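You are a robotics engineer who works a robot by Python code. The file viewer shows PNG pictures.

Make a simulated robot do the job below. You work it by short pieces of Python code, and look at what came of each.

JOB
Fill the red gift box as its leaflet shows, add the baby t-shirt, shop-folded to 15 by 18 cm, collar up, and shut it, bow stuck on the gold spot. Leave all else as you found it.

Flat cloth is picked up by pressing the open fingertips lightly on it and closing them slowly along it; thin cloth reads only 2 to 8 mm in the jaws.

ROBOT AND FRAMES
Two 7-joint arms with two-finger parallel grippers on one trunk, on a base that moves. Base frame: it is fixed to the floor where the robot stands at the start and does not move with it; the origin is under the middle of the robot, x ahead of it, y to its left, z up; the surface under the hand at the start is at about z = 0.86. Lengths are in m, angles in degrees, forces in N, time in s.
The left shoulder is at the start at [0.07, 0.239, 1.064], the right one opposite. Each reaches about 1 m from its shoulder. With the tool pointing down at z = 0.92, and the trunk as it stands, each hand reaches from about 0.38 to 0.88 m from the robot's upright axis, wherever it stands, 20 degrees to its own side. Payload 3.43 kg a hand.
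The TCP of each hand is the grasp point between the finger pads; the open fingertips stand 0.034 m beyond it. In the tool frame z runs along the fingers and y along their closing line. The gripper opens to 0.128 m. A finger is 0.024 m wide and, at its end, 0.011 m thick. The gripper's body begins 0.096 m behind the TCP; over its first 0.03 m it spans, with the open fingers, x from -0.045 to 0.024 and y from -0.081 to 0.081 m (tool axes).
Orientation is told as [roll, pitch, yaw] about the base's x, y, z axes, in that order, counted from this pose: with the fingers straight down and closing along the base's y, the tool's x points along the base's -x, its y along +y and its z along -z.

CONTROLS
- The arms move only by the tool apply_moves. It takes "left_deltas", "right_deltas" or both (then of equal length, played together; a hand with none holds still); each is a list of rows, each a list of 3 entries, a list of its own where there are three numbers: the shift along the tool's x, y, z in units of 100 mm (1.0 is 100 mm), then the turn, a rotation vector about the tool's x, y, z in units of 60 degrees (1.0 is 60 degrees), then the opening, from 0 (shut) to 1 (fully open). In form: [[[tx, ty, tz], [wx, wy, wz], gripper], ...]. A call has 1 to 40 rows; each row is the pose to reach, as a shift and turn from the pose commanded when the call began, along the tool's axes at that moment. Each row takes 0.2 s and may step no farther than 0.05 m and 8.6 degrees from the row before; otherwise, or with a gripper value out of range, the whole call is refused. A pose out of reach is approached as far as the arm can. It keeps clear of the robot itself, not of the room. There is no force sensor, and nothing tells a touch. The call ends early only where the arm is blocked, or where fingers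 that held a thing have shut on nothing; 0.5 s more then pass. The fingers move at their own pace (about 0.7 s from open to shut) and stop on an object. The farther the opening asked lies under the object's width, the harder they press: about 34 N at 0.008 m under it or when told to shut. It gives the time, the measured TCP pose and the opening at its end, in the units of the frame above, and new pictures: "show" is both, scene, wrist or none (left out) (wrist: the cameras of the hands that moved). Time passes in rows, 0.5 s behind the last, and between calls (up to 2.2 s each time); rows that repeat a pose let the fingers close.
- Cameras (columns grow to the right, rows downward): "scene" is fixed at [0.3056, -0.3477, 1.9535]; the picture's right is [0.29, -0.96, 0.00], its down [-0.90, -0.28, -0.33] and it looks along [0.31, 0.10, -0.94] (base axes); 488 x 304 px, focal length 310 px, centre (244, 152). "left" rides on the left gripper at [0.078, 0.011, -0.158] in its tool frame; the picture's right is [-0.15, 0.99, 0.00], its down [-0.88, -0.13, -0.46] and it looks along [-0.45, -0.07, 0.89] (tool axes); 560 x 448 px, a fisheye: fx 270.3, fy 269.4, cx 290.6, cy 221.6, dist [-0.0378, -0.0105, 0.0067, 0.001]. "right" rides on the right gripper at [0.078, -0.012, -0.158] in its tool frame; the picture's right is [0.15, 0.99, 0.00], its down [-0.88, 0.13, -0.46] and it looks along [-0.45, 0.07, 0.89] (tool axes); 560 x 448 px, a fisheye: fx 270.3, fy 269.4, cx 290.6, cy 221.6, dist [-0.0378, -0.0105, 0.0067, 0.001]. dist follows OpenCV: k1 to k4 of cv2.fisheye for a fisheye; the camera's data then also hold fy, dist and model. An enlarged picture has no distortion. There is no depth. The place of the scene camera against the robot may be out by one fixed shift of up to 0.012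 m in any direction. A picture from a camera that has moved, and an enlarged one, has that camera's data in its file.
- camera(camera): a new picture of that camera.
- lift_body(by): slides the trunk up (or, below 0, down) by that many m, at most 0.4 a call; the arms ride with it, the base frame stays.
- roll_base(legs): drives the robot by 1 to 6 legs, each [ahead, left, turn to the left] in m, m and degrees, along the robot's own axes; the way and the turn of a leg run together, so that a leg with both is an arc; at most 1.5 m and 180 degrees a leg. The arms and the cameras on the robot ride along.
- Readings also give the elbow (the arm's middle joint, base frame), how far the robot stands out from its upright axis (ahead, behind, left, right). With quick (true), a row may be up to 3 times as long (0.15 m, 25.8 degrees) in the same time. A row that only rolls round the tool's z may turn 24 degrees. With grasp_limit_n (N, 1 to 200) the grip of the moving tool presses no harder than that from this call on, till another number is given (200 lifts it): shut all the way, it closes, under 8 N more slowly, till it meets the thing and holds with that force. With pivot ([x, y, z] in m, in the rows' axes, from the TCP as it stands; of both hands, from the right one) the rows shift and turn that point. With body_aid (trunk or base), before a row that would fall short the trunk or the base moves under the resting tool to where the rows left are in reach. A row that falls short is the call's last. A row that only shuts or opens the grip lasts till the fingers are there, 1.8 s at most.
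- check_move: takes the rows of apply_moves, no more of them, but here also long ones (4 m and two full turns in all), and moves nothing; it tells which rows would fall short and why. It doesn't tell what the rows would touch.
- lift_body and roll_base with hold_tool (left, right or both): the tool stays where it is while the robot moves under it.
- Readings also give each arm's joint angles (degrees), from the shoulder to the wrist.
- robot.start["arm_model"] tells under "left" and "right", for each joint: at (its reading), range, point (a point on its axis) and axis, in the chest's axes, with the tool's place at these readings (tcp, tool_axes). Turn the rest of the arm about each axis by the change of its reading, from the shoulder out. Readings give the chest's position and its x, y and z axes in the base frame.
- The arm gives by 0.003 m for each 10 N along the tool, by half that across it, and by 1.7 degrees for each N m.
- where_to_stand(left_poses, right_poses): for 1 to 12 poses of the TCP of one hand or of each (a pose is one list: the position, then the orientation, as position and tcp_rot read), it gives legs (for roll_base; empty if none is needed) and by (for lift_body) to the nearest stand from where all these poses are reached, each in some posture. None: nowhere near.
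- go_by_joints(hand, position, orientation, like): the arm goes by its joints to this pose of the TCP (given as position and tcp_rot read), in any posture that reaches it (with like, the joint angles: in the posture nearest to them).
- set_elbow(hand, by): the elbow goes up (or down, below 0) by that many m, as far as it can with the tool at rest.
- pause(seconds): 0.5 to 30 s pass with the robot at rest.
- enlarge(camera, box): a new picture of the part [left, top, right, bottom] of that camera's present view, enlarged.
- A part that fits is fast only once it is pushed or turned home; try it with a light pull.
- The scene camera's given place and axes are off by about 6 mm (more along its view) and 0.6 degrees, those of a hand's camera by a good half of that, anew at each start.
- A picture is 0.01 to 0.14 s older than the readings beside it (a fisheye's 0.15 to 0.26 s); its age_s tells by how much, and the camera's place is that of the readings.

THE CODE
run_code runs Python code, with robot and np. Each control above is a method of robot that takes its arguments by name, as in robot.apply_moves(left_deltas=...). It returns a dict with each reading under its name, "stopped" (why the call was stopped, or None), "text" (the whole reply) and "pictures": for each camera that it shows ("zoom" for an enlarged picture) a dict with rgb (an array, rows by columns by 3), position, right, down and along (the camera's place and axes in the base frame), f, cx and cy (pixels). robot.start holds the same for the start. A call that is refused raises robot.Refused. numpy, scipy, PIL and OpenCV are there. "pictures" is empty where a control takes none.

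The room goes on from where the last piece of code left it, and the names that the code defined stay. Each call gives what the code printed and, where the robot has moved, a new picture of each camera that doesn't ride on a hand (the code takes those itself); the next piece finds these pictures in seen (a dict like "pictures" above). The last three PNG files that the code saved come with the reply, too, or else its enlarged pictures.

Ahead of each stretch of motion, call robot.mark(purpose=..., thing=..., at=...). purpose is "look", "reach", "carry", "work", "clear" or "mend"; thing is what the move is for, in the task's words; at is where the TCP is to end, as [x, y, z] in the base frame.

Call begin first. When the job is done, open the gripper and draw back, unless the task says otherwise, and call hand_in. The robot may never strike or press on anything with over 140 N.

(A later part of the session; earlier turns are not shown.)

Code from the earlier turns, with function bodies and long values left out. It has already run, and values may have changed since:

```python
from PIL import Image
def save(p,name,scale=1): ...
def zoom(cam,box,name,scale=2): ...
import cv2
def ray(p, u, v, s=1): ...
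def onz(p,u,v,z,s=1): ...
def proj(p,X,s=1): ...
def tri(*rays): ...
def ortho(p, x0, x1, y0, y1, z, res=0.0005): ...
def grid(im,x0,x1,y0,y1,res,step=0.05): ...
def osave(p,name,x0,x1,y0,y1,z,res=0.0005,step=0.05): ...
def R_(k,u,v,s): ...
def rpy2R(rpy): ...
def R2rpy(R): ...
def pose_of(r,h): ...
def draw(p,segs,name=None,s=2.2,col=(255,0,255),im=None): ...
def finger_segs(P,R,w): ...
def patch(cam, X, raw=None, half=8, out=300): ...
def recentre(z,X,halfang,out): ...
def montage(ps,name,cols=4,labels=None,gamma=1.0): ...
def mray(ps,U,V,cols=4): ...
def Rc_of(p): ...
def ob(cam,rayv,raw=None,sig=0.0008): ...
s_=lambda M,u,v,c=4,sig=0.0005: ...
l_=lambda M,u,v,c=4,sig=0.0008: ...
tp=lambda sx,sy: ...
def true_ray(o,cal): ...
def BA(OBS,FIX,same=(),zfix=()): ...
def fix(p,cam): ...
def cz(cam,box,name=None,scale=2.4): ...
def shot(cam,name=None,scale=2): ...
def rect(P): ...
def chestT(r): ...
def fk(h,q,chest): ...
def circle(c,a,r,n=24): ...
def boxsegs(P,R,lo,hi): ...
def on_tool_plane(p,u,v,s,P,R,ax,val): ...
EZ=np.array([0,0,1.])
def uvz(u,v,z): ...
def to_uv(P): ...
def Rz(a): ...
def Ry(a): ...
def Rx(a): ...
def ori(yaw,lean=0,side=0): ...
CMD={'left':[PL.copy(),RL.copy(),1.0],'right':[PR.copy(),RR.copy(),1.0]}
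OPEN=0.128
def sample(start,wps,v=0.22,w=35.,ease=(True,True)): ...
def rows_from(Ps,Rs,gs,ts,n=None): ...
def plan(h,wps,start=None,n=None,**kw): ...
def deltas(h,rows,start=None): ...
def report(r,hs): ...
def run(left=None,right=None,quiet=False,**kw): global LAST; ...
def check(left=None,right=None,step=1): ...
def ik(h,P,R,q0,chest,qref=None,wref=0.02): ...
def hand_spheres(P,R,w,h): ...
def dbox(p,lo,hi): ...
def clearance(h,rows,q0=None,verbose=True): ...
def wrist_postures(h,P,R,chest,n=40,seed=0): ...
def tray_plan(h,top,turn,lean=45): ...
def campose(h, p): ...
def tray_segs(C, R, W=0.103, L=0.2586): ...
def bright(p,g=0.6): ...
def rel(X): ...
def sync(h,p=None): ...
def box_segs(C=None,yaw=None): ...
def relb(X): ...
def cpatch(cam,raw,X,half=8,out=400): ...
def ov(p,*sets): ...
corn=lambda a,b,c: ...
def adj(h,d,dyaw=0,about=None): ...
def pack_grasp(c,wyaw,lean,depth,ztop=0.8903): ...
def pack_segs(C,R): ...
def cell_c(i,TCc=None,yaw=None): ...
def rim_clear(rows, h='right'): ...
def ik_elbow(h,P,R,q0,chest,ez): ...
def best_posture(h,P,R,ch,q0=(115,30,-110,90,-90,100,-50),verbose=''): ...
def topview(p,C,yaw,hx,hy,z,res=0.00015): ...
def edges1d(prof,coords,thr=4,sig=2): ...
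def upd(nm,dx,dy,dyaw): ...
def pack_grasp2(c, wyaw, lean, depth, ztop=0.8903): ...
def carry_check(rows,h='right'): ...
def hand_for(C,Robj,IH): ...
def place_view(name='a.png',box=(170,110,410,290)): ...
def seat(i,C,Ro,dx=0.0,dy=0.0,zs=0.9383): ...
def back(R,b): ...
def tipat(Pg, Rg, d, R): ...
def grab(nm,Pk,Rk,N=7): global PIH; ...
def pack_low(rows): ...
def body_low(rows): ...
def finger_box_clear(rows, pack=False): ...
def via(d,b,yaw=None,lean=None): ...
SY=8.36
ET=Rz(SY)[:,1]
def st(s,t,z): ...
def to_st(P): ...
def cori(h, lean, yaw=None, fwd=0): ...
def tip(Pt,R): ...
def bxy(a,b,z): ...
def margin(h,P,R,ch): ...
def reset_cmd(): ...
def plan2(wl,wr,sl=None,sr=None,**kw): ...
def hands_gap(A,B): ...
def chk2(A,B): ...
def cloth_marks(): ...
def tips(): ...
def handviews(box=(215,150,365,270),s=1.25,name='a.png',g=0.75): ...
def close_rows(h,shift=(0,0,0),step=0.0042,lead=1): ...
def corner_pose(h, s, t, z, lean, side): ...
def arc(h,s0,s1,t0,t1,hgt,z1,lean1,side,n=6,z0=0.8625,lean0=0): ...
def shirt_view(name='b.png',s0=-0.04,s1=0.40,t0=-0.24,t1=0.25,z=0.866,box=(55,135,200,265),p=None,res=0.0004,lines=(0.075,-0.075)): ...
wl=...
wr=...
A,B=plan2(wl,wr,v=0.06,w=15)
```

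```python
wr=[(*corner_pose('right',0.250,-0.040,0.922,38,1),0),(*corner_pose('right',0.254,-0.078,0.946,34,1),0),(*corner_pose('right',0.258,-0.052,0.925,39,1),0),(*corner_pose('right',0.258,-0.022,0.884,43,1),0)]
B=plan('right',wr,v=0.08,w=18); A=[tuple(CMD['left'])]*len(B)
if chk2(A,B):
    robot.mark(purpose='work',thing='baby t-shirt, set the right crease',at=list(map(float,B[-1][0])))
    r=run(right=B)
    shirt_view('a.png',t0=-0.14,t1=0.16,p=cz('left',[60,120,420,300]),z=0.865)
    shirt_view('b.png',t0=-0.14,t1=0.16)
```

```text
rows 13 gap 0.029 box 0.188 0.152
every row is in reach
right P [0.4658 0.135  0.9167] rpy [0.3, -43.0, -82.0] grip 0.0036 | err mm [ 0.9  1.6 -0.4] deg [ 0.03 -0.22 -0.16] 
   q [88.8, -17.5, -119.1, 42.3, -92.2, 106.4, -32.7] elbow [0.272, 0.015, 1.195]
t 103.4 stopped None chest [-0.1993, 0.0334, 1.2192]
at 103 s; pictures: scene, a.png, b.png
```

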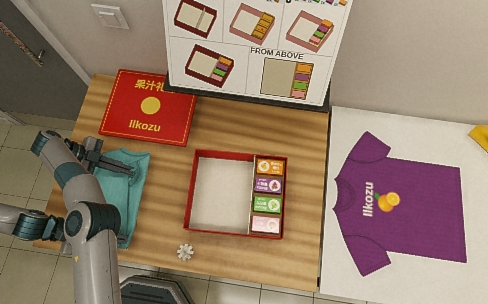

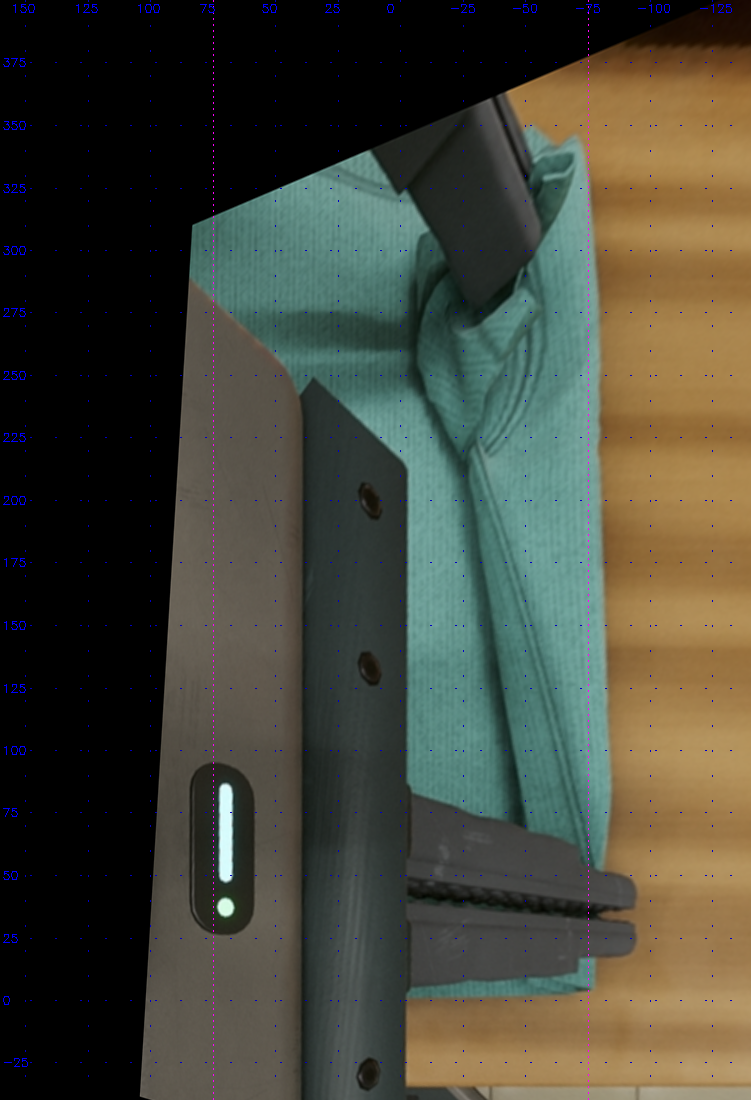

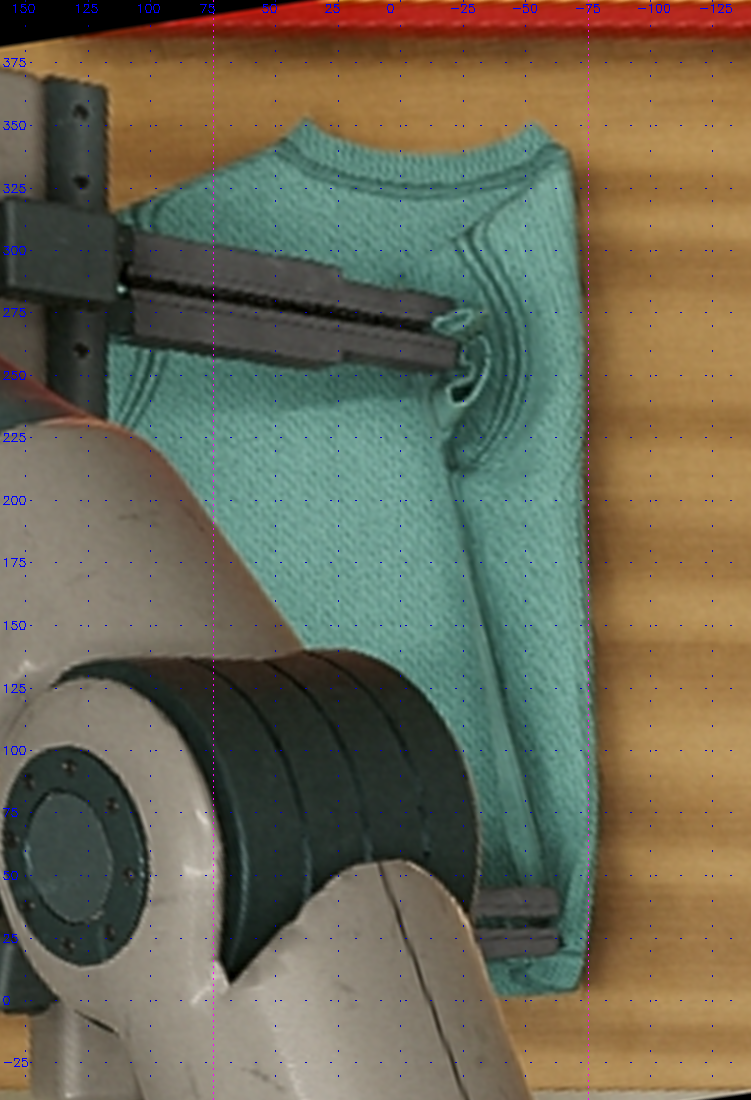

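```python
def along(h,d): P,R,g=CMD[h]; return P-R[:,2]*d,R
oa=[(CMD['left'][0],CMD['left'][1],w/OPEN) for w in (0.014,0.028)]; ob_=[(CMD['right'][0],CMD['right'][1],w/OPEN) for w in (0.014,0.028)]
wl=[(along('left',0.045)[0]+EZ*0.012,CMD['left'][1],0.032),(*tip(st(0.06,0.06,0.955),cori('left',42)),0.032),(*tip(st(0.10,0.15,0.965),cori('left',38)),0.032)]
wr=[(CMD['right'][0]+EZ*0.045+ET*0.02,cori('right',36),0.032),(*tip(st(0.26,-0.01,0.98),cori('right',12)),0.032),(*tip(st(0.20,-0.04,0.985),cori('right',-12)),0.032)]
A,B=plan2(wl,wr,sl=oa[-1],sr=ob_[-1],v=0.16,w=35)
if chk2(oa+A,ob_+B):
    robot.mark(purpose='clear',thing='baby t-shirt',at=list(map(float,B[-1][0])))
    r=run(left=oa+A,right=ob_+B)
    shirt_view('a.png',t0=-0.14,t1=0.24,p=cz('left',[100,100,460,300]),z=0.865)
    shirt_view('b.png',t0=-0.14,t1=0.24)
    shot('right','c.png')
```

```text
rows 12 gap 0.04 box 0.185 0.202
every row is in reach
left P [0.2825 0.2875 0.9925] rpy [-0.1, 38.1, 98.2] grip 0.0314 | err mm [-0.1  0.4  0.7] deg [-0.09 -0.09 -0.1 ] 
   q [105.5, 58.0, -117.1, 118.5, -61.8, 43.6, -46.7] elbow [0.024, 0.657, 1.274]
right P [0.4138 0.0875 1.0174] rpy [0.3, 11.7, -81.7] grip 0.0317 | err mm [ 0.6  1.6 -0.9] deg [-0.25 -0.33 -0.12] 
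   q [95.7, 24.6, -93.8, 95.5, -81.5, 76.9, -19.8] elbow [0.317, -0.286, 1.259]
t 107.2 stopped None chest [-0.1995, 0.0326, 1.2209]
at 107 s; pictures: scene, a.png, b.png, c.png
```

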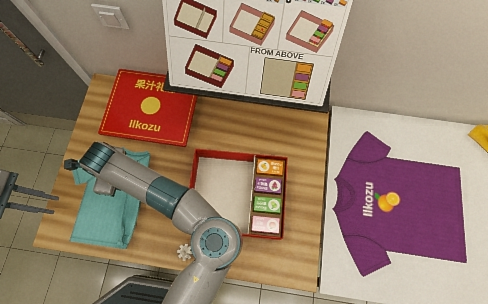

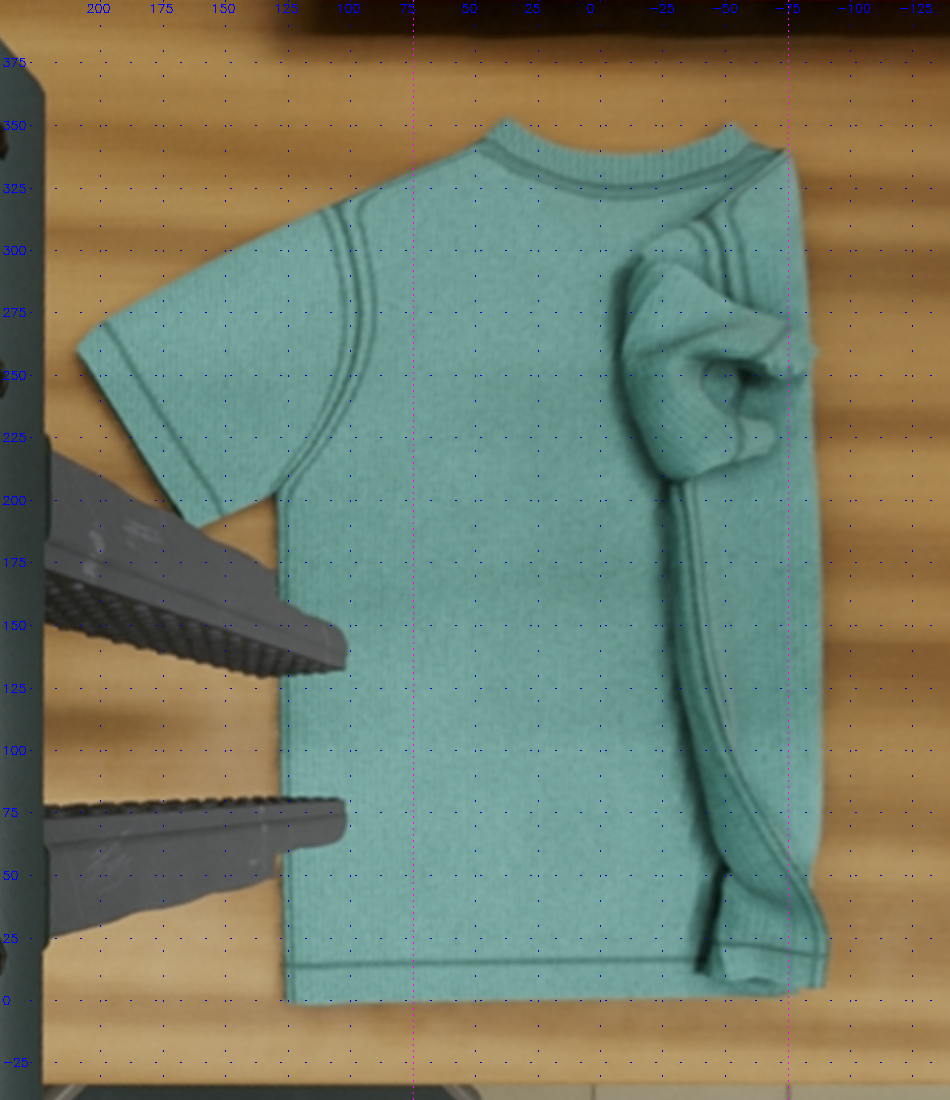

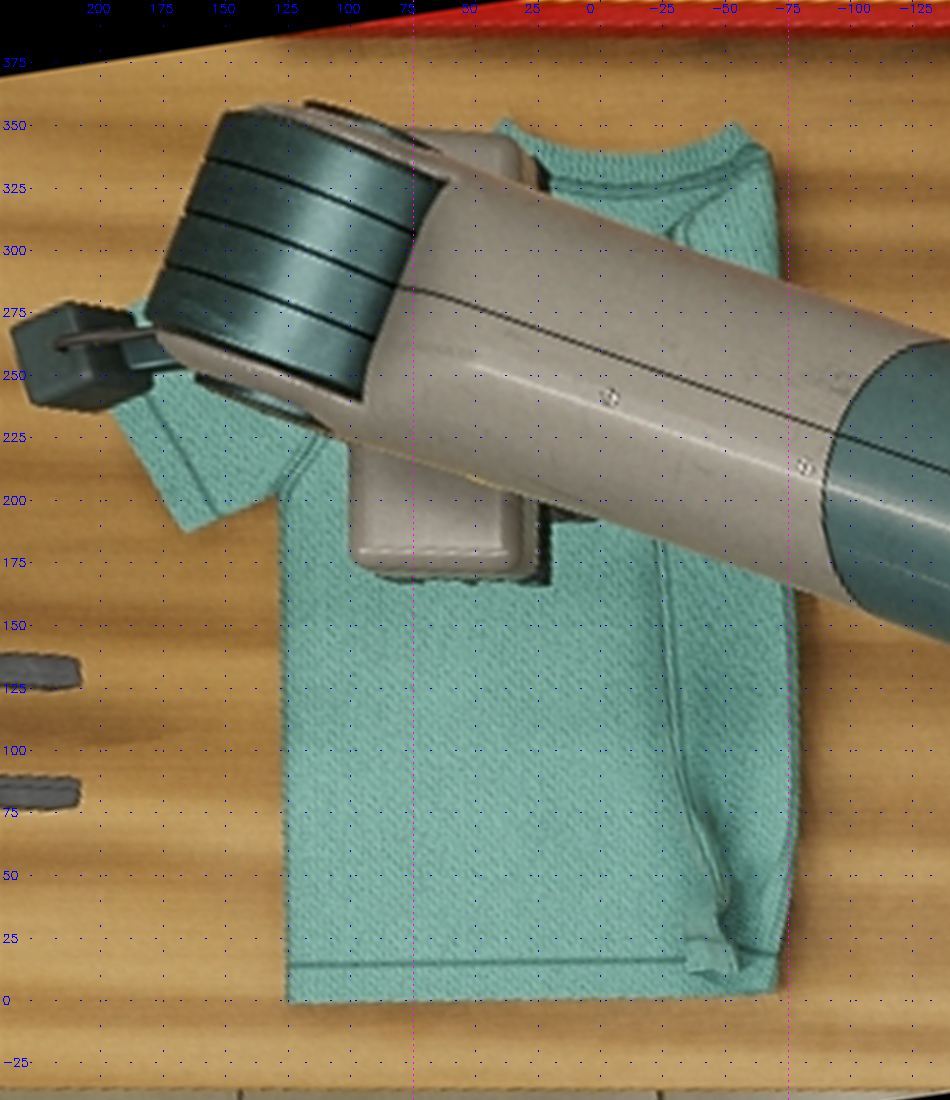

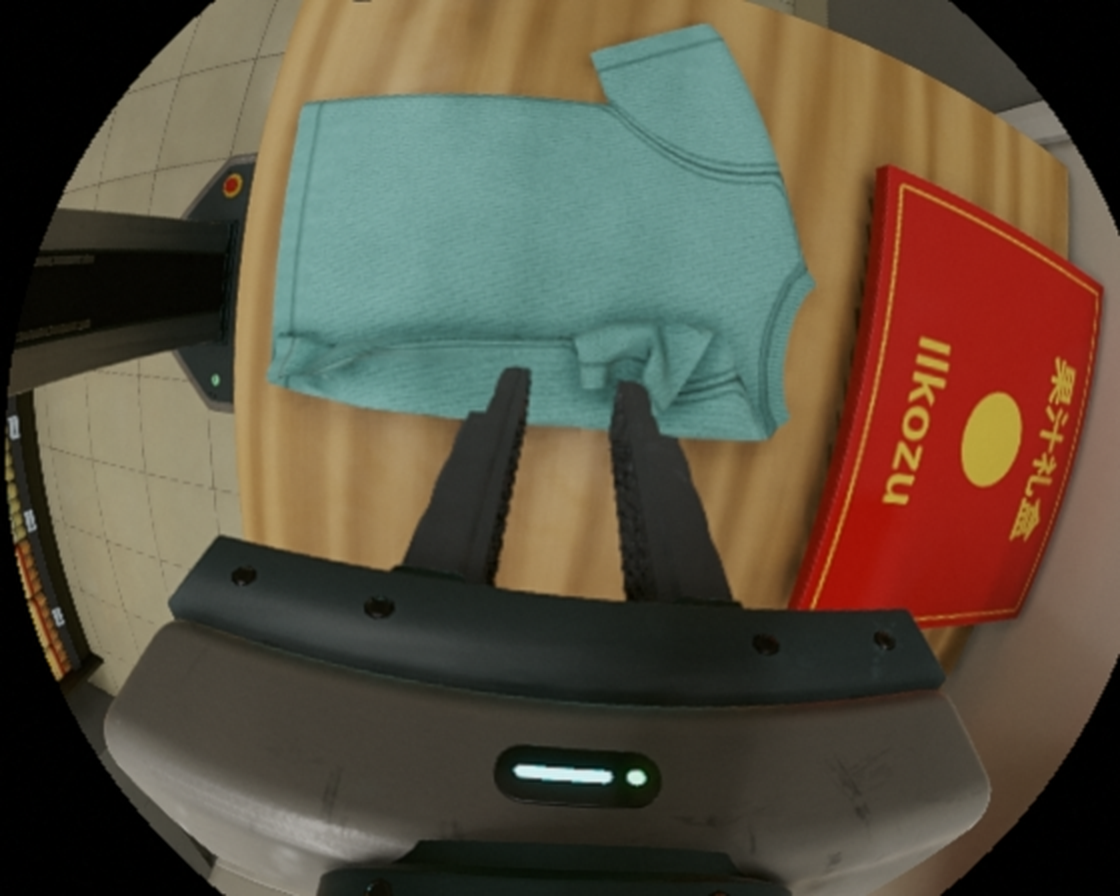

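```python
HLs=robot.camera(camera='left')['pictures']['left']; HRs=robot.camera(camera='right')['pictures']['right']; Ss=robot.camera(camera='scene')['pictures']['scene']
M=[cpatch('left',HLs,st(.255,-.03,.88),45,600),cpatch('right',HRs,st(.255,-.03,.88),55,600),cpatch('left',HLs,st(.04,-.05,.875),45,600),cpatch('right',HRs,st(.04,-.05,.875),40,600)]
montage(M,'a.png',2)
```

```text
at 107 s; pictures: a.png
```

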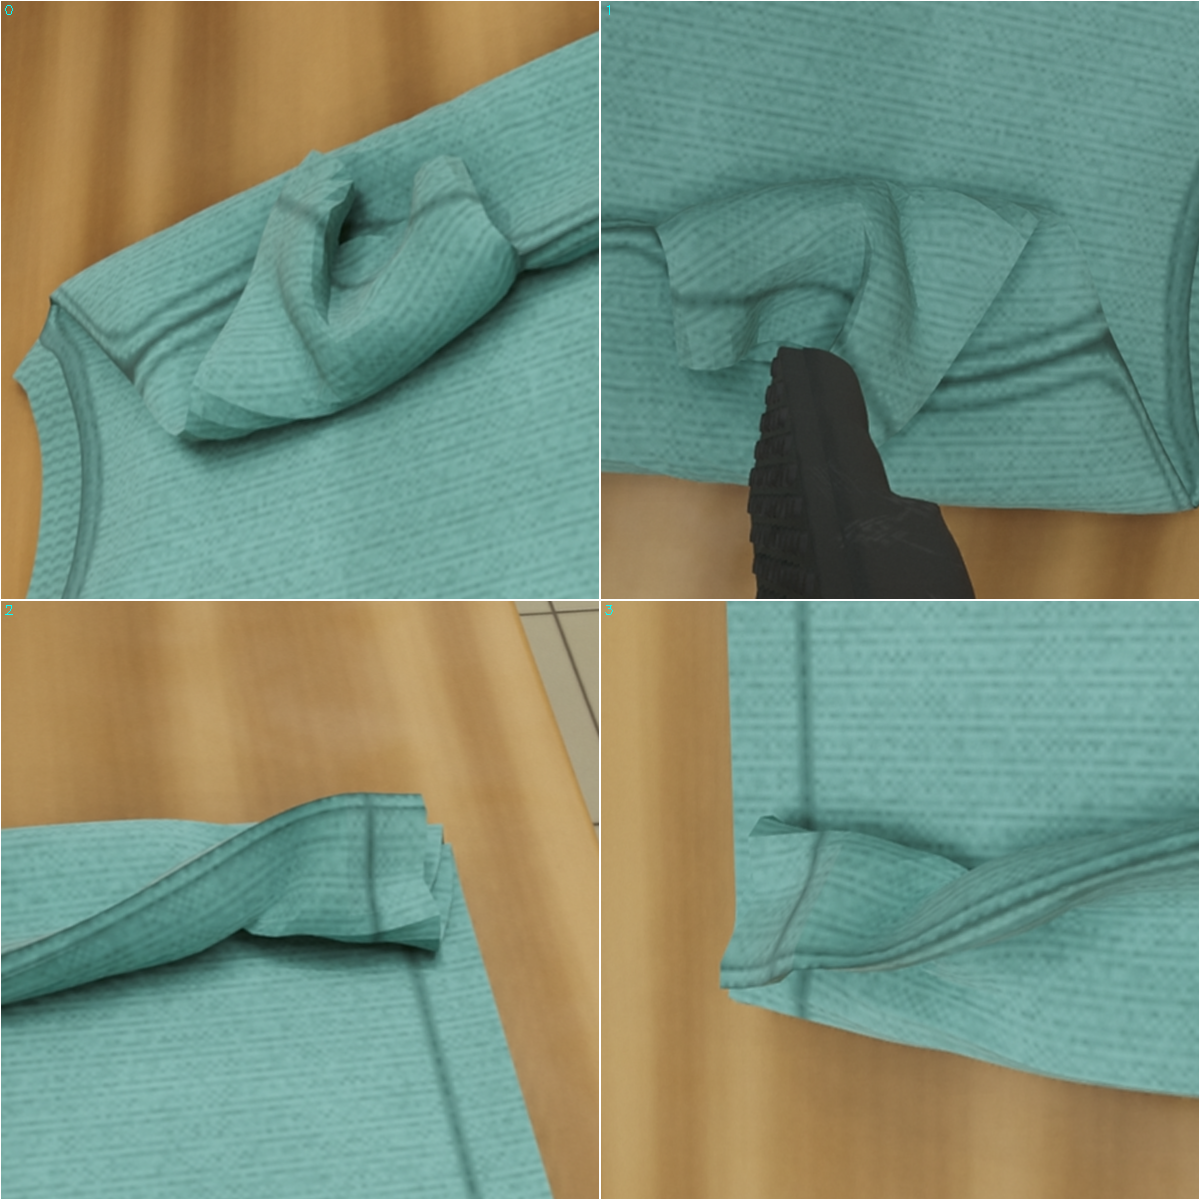

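```python
def T2(a,b,cols=2): 
    X,e=tri(mray(M,*a,cols),mray(M,*b,cols)); return np.round(to_st(X)*1000,1),np.round(np.array(e)*1000,1)
print('sleeve tip',T2((316,152),(885,442)))
print('sleeve low corner',T2((450,157),(692,369)))
print('Z top corner',T2((190,398),(1035,214)))
print('armpit',T2((519,255),(657,229)))
print('loop',T2((325,385),(885,190)))
print('shoulder seam',T2((136,380),(1108,330)))
print('hem corner',T2((422,795),(720,987)))
print('hem loop',T2((437,918),(750,835)))
print('hem loop bottom',T2((436,952),(765,817)))
print('hem seam on stitch',T2((368,794),(795,968)))
```

```text
sleeve tip (array([250.5, -61.8, 887.7]), array([5.6, 5.6]))
sleeve low corner (array([213.5, -50.7, 883.3]), array([0., 0.]))
Z top corner (array([278.4,  -6.9, 889. ]), array([0.1, 0.1]))
armpit (array([202.4, -23.5, 876.5]), array([0.3, 0.3]))
loop (array([249.2,  -6.9, 877.9]), array([1.2, 1.2]))
shoulder seam (array([305.1, -30.2, 872.8]), array([0.1, 0.1]))
hem corner (array([ 11.3, -65.2, 888.6]), array([0.2, 0.2]))
hem loop (array([ 11.7, -39.6, 877.2]), array([0.1, 0.1]))
hem loop bottom (array([ 11.3, -36.9, 869.6]), array([0.7, 0.7]))
hem seam on stitch (array([ 26.1, -61. , 892.6]), array([2.5, 2.5]))
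at 107 s; pictures: none, as the robot has not moved
```

```python
def lead(h,s,t,z,side=1,lean=0,g=0.022): return (*corner_pose(h,s,t,z,lean,side),g)
wr=[lead('right',0.232,-0.068,0.905)+(0.16,),lead('right',0.234,-0.069,0.8765)+(0.07,)]
B1=plan('right',wr)
wr=[lead('right',0.234,-0.046,0.878),lead('right',0.236,-0.018,0.887),lead('right',0.238,0.008,0.886),lead('right',0.24,0.038,0.874),lead('right',0.24,0.082,0.8695),lead('right',0.225,0.095,0.90)]
B2=plan('right',wr,start=B1[-1],v=0.07)
A=[tuple(CMD['left'])]*len(B1+B2)
if chk2(A,B1+B2):
    robot.mark(purpose='mend',thing='baby t-shirt, brush the right sleeve flat',at=list(map(float,B2[-1][0])))
    r=run(right=B1)
    HLs=robot.camera(camera='left')['pictures']['left']; HRs=robot.camera(camera='right')['pictures']['right']
    M=[cpatch('left',HLs,st(.245,-.03,.88),45,600),cpatch('right',HRs,st(.245,-.03,.88),55,600)]; montage(M,'a.png',2)
```

```text
rows 21 gap 0.039 box 0.397 0.153
every row is in reach
right P [0.4525 0.0583 0.9093] rpy [0.1, -0.3, -81.7] grip 0.0209 | err mm [ 0.7  1.  -1.2] deg [-0.28 -0.14 -0.06] 
   q [90.0, 19.8, -101.5, 85.8, -89.6, 78.6, -24.1] elbow [0.325, -0.251, 1.215]
t 109.0 stopped None chest [-0.1995, 0.0327, 1.2209]
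at 109 s; pictures: scene, a.png
```

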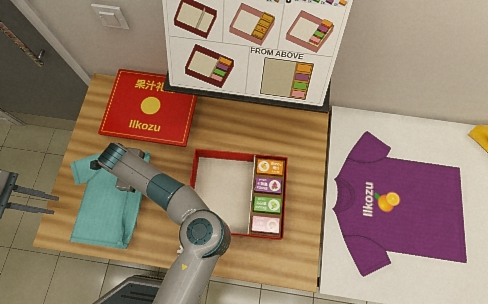

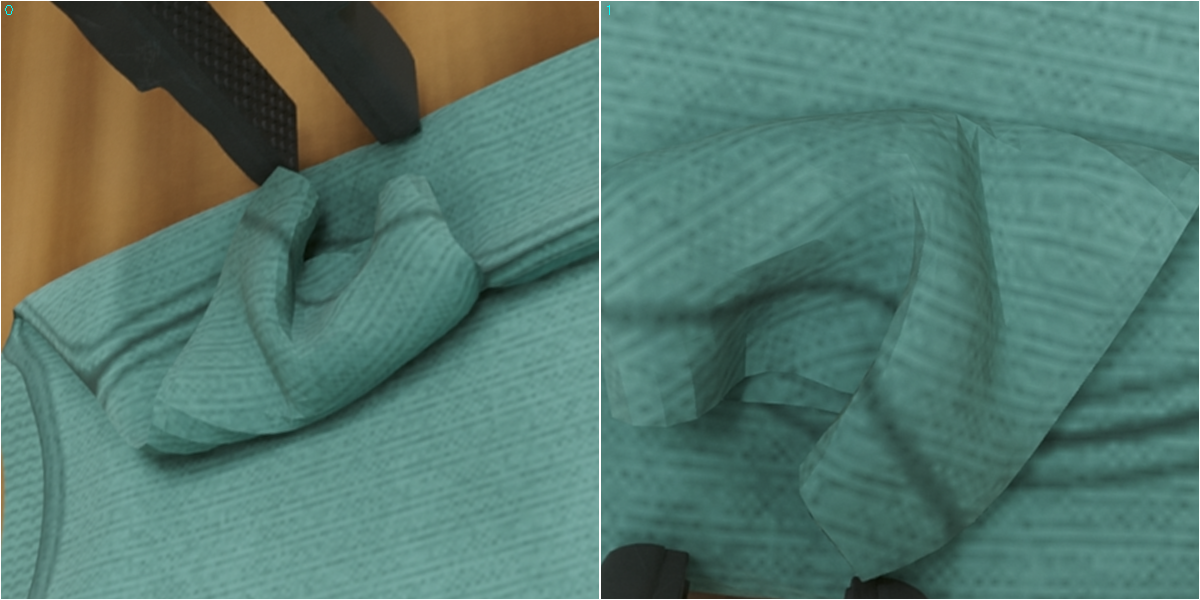

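```python
B2=plan('right',[lead('right',0.234,-0.046,0.879),lead('right',0.236,-0.018,0.889),lead('right',0.238,0.010,0.888)],v=0.07)
r=run(right=B2,quiet=True)
HLs=robot.camera(camera='left')['pictures']['left']; HRs=robot.camera(camera='right')['pictures']['right']
M=[cpatch('left',HLs,st(.245,-.01,.88),55,600),cpatch('right',HRs,st(.245,.0,.88),75,600)]; montage(M,'a.png',2)
shirt_view('b.png',t0=-0.14,t1=0.24,p=cz('left',[100,100,460,300]),z=0.865)
```

```text
at 111 s; pictures: scene, a.png, b.png
```

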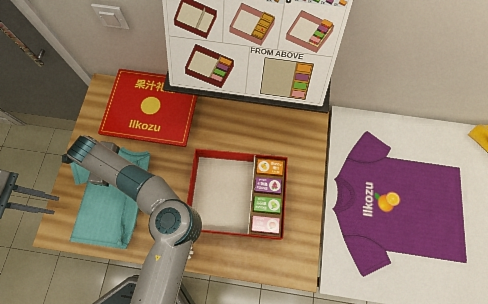

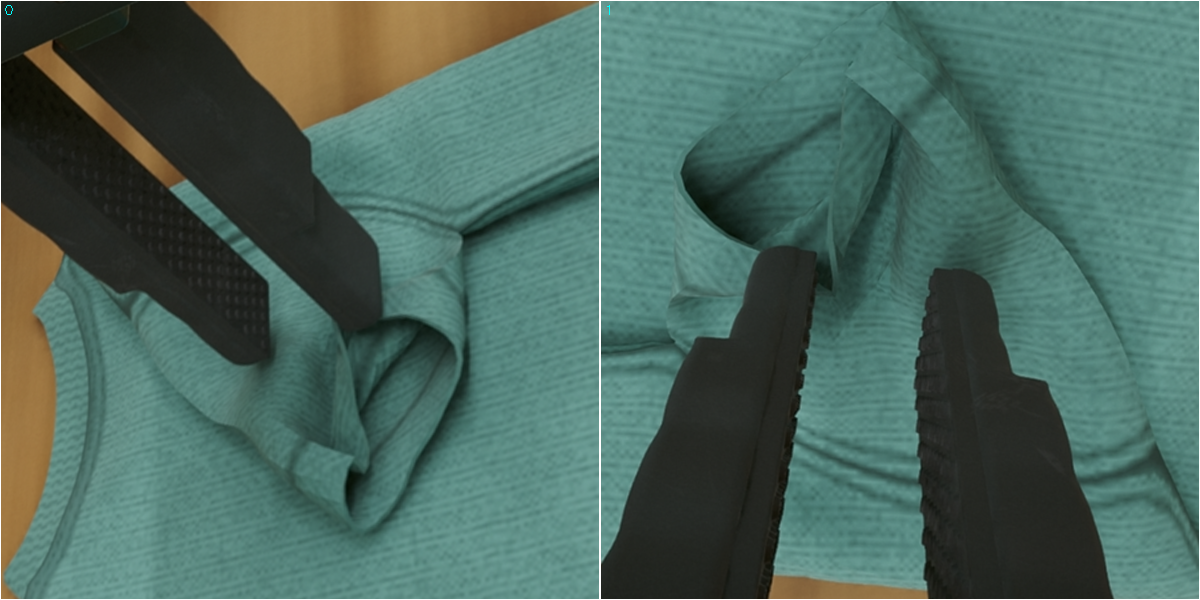

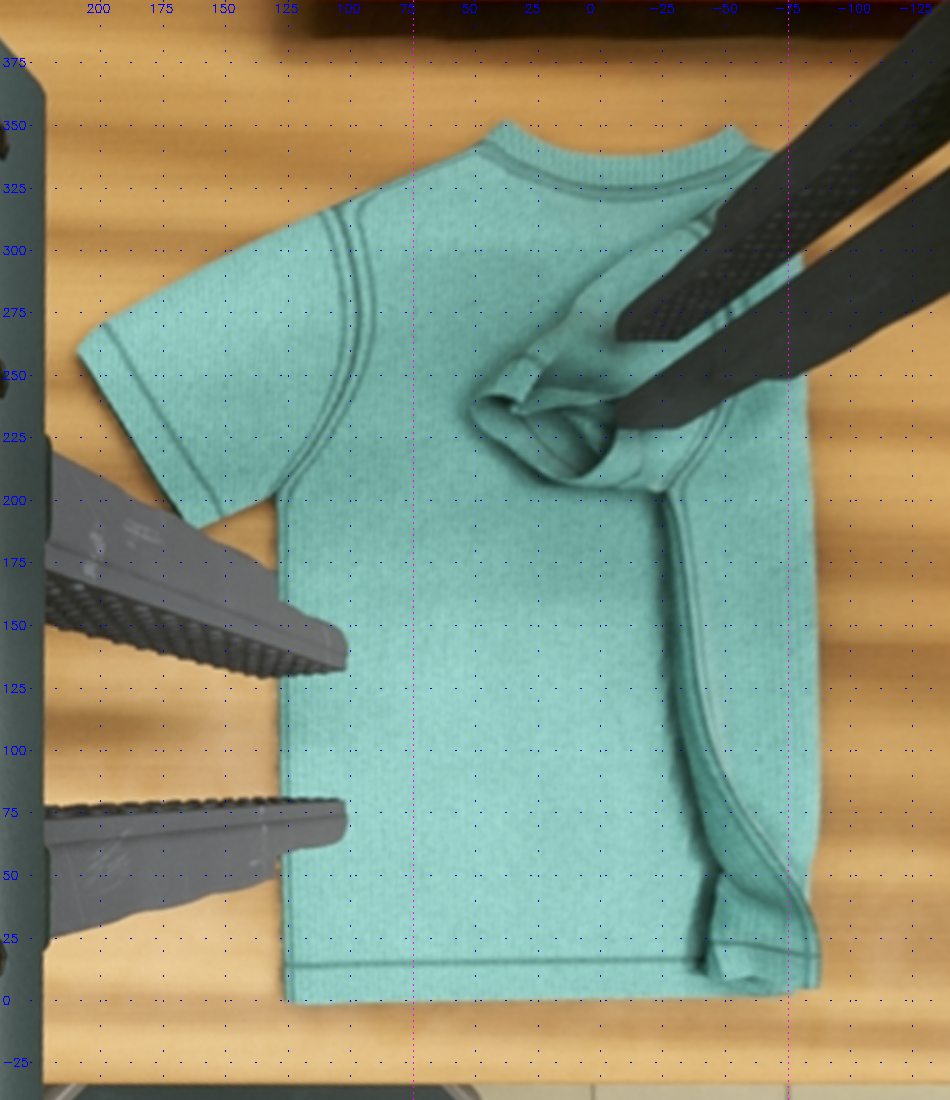

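```python
B2=plan('right',[lead('right',0.232,0.030,0.876),lead('right',0.234,0.048,0.8695),lead('right',0.238,0.075,0.869),lead('right',0.225,0.082,0.895)],v=0.07)
B3=plan('right',[lead('right',0.13,0.0,0.925)+(0.2,),lead('right',0.04,-0.074,0.905)+(0.2,),lead('right',0.032,-0.074,0.877)+(0.08,)],start=B2[-1])
B4=plan('right',[lead('right',0.032,-0.056,0.880),lead('right',0.032,-0.036,0.881),lead('right',0.031,-0.015,0.872),lead('right',0.030,0.012,0.8685),lead('right',0.03,0.035,0.895)],start=B3[-1],v=0.07)
BB=B2+B3+B4; A=[tuple(CMD['left'])]*len(BB)
if chk2(A,BB):
    r=run(right=B2,quiet=True)
    robot.mark(purpose='mend',thing='baby t-shirt, brush the right hem corner flat',at=list(map(float,B4[-1][0])))
    r=run(right=B3+B4)
    HLs=robot.camera(camera='left')['pictures']['left']; HRs=robot.camera(camera='right')['pictures']['right']
    M=[cpatch('left',HLs,st(.245,-.0,.88),55,600),cpatch('left',HLs,st(.04,-.04,.875),45,600)]; montage(M,'a.png',2)
    shirt_view('b.png',t0=-0.14,t1=0.24,p=cz('left',[100,100,460,300]),z=0.865)
    shirt_view('c.png',t0=-0.14,t1=0.24)
```

```text
rows 29 gap 0.049 box 0.397 0.158
every row is in reach
right P [0.2355 0.1319 0.9277] rpy [0.1, -0.3, -81.7] grip 0.0209 | err mm [ 0.7  1.4 -1.3] deg [-0.28 -0.14 -0.06] 
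   q [92.1, 11.2, -101.1, 115.7, -93.1, 79.8, 14.6] elbow [0.328, -0.187, 1.229]
t 117.9 stopped None chest [-0.2, 0.0331, 1.2189]
at 118 s; pictures: scene, a.png, b.png, c.png
```

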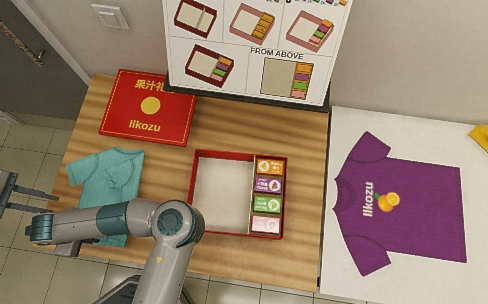

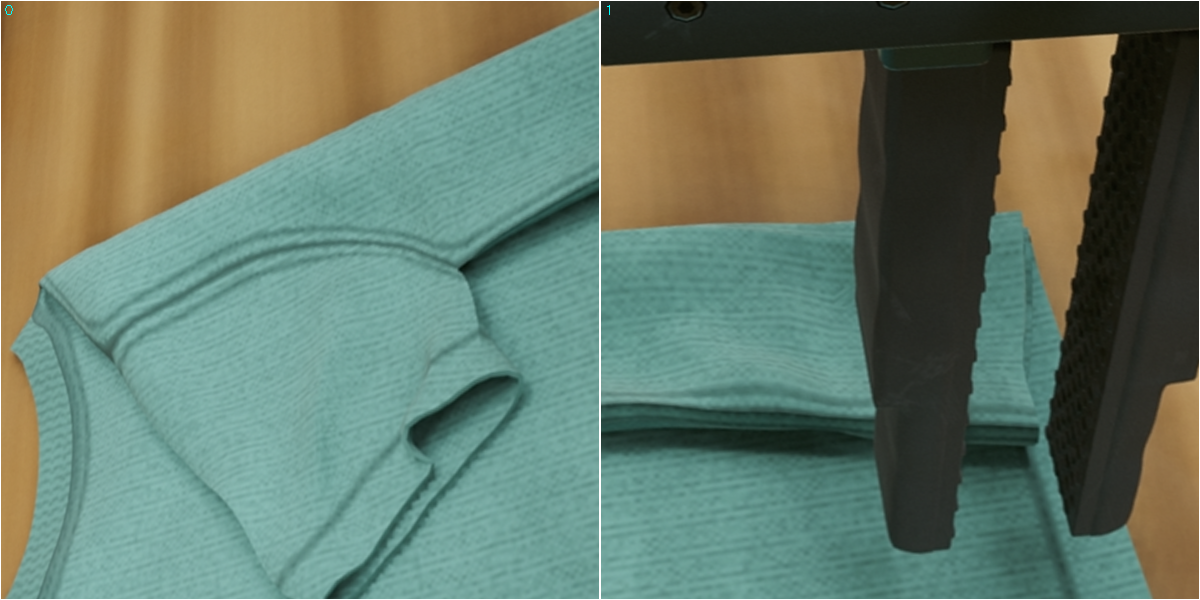

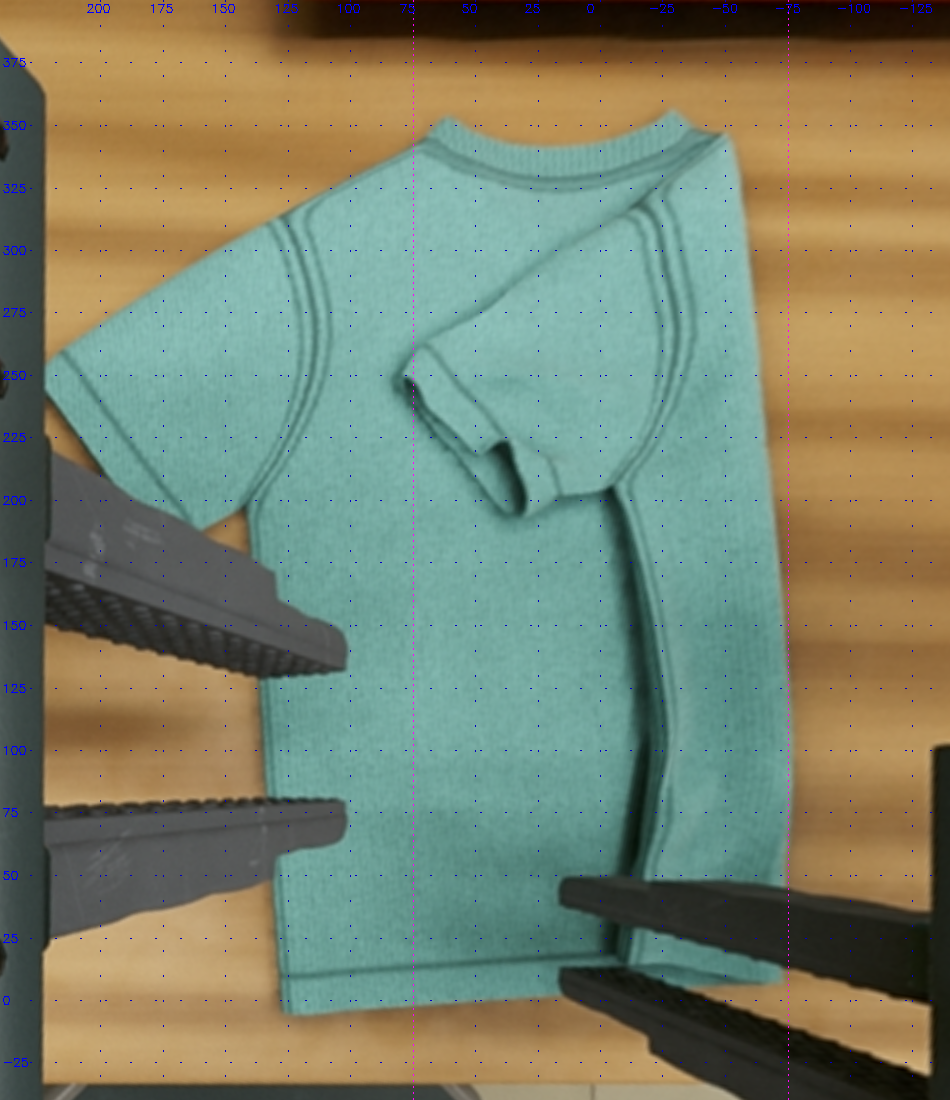

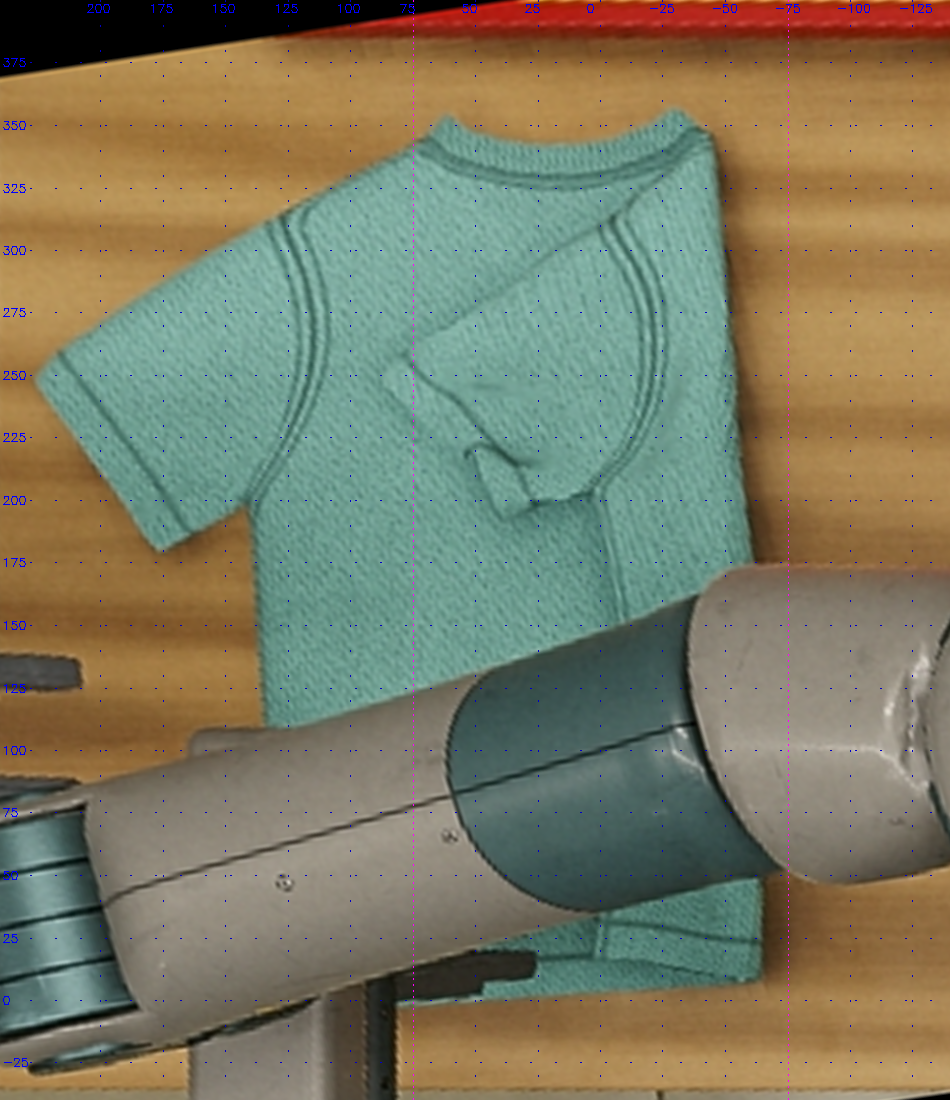

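```python
newO=st(0.0034,-0.0087,0); SY=SY+4.1; SO=newO; ES=Rz(SY)[:,0]; ET=Rz(SY)[:,1]
Rl,Rr=cori('left',0),cori('right',0)
WS,WH=0.024,0.030
slvL=st(0.252,0.206,0.8605); hemL=st(0.008+WH/2,0.135,0.8605)
A,B=plan2([(*tip(st(0.225,0.20,0.935),cori('left',16)),WS),(*tip(slvL+EZ*0.016,Rl),WS,0.1)],
          [(*tip(st(0.024,0.085,0.90),cori('right',0)),WH),(*tip(hemL+EZ*0.016,Rr),WH,0.1)],w=30)
if chk2(A,B):
    robot.mark(purpose='reach',thing='baby t-shirt, left sleeve and hem corner',at=list(map(float,tip(slvL,Rl)[0])))
    r=run(left=A,right=B)
    ims=[]
    for h in('left','right'):
        z=cz(h,[190,120,390,280]); P,R=campose(h,z)
        foot=[np.array([P+R@np.array([x,sg*(r[h+'_grip_width']/2+y),.034])-EZ*0.0145 for x,y in((.012,0),(.012,.011),(-.012,.011),(-.012,0),(.012,0))]) for sg in(-1,1)]
        im=draw(z,cloth_marks(),None,1.25); ims.append(draw(z,foot,None,1.25,col=(255,255,0),im=im))
    Image.fromarray(np.concatenate(ims,1)).save('a.png')
```

```text
rows 8 gap 0.064 box 0.407 0.276
every row is in reach
left P [0.4148 0.3504 0.9115] rpy [0.0, 0.1, 102.4] grip 0.0262 | err mm [ 0.1 -0.4  1. ] deg [-0.1  -0.02 -0.06] 
   q [104.6, 32.1, -125.4, 90.7, -76.8, 62.8, -34.2] elbow [0.167, 0.533, 1.297]
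right P [0.2067 0.233  0.9082] rpy [0.2, -0.3, -77.8] grip 0.0278 | err mm [ 0.2  0.9 -2.3] deg [-0.25 -0.26 -0.26] 
   q [89.4, -3.1, -101.0, 103.7, -93.6, 79.8, 13.2] elbow [0.313, -0.081, 1.21]
t 120.0 stopped None chest [-0.1993, 0.0329, 1.2199]
at 120 s; pictures: scene, a.png
```

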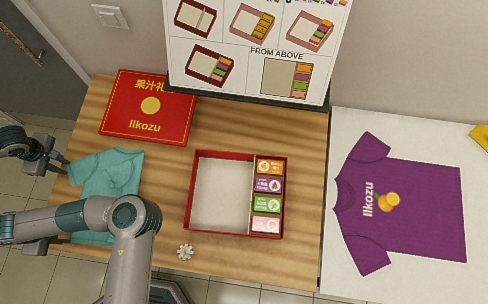

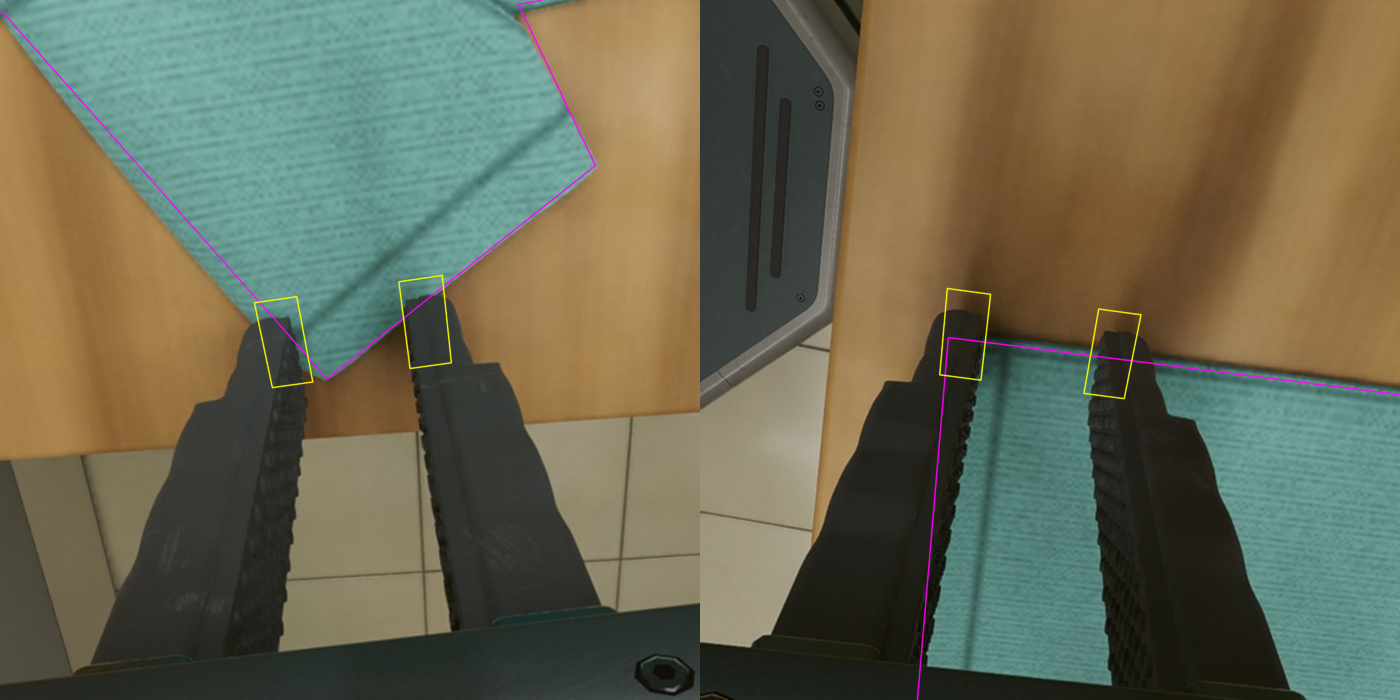

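```python
sync('left');sync('right')
slvL=st(0.2535,0.2015,0.8607); hemL=st(0.008+0.0278/2,0.135,0.8607)
A,B=plan2([(*tip(slvL,Rl),0.0262,0.04)],[(*tip(hemL,Rr),0.0278,0.04)])
r=run(left=A,right=B,quiet=True); tips()
robot.mark(purpose='work',thing='baby t-shirt, pinch left side',at=list(map(float,CMD['left'][0])))
r=run(left=close_rows('left'),right=close_rows('right',ES*0.010),quiet=True)
tips(); handviews()
```

```text
sync left [-0.  -0.8  0.9] reading-cam [0.1 0.4 0.1]
sync right [ 0.2  0.  -2.4] reading-cam [0.  0.9 0.1]
left tip st [253.2 201.7 862.8] vs cmd [-0.4  0.2  2.1] grip 0.0262
right tip st [ 22.7 135.6 862.4] vs cmd [0.5 0.9 1.7] grip 0.0276
left tip st [253.5 201.3 862.8] vs cmd [ 0.1 -0.   2.1] grip 0.0031
right tip st [ 32.  135.8 862.3] vs cmd [-0.1  0.9  1.6] grip 0.0031
at 124 s; pictures: scene, a.png
```

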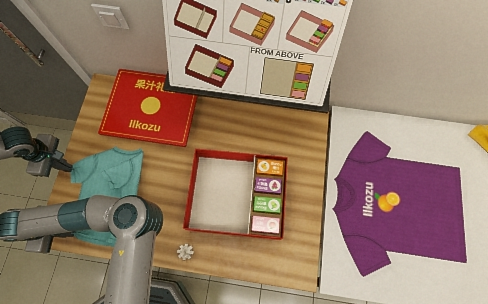

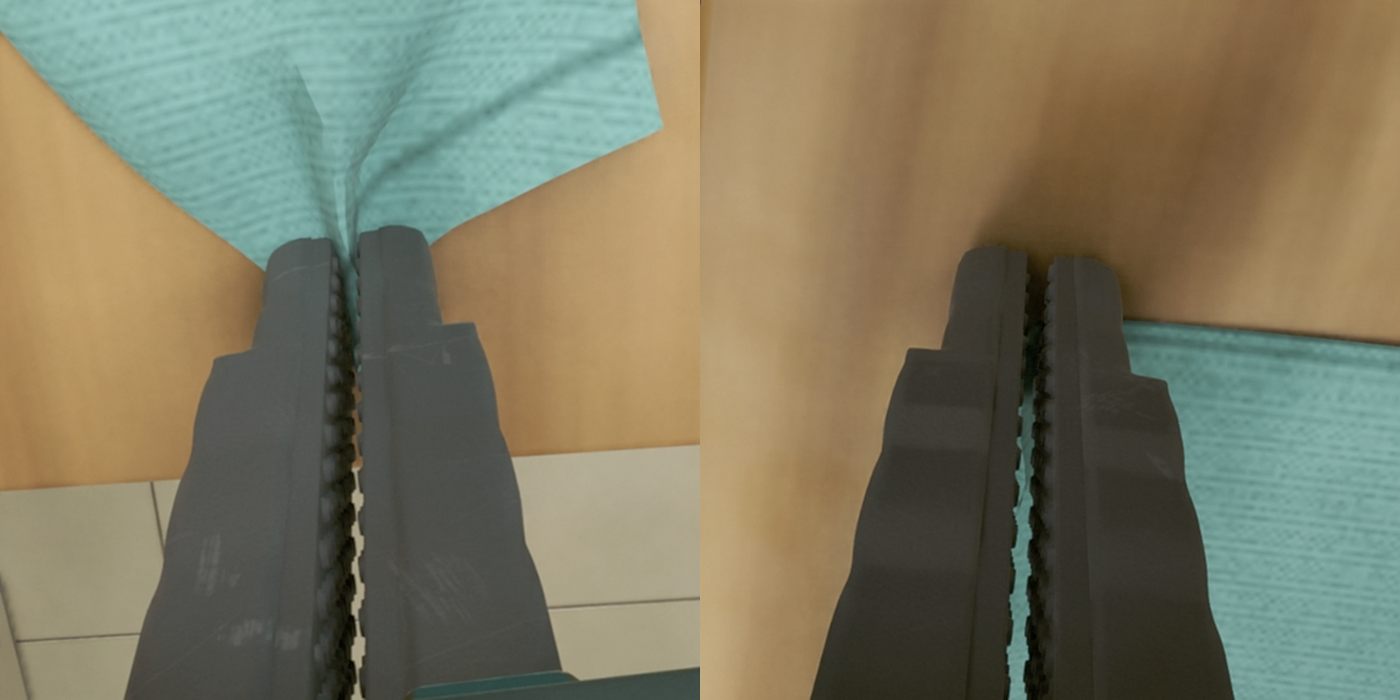

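```python
A,B=plan2(arc('left',0.2535,0.261,0.1895,0.036,0.072,0.889,-42,-1),arc('right',0.032,0.031,0.1235,0.081,0.018,0.880,-48,-1),v=0.08,w=20)
if chk2(A,B):
    robot.mark(purpose='work',thing='baby t-shirt, fold left side',at=list(map(float,A[-1][0])))
    r=run(left=A,right=B)
    shirt_view('a.png',t0=-0.12,t1=0.16,p=cz('right',[160,120,520,300]),z=0.865)
    shirt_view('b.png',t0=-0.12,t1=0.16,p=cz('left',[140,100,500,300]),z=0.865)
    shirt_view('c.png',t0=-0.12,t1=0.16)
```

```text
rows 17 gap 0.044 box 0.199 0.232
every row is in reach
left P [0.4635 0.1746 0.9216] rpy [-0.4, -42.0, 102.4] grip 0.0031 | err mm [ 0.3  1.4 -0.7] deg [ 0.06 -0.29 -0.33] 
   q [94.6, -11.9, -127.9, 51.4, -80.9, 100.5, -28.2] elbow [0.257, 0.225, 1.234]
right P [0.2306 0.1657 0.9118] rpy [0.2, 48.0, -77.0] grip 0.0031 | err mm [1.  1.5 0.1] deg [ 0.03 -0.13  0.39] 
   q [70.4, 32.0, -91.6, 121.6, -105.7, 40.8, -6.9] elbow [0.282, -0.342, 1.092]
t 128.5 stopped None chest [-0.1987, 0.0303, 1.22]
at 129 s; pictures: scene, a.png, b.png, c.png
```

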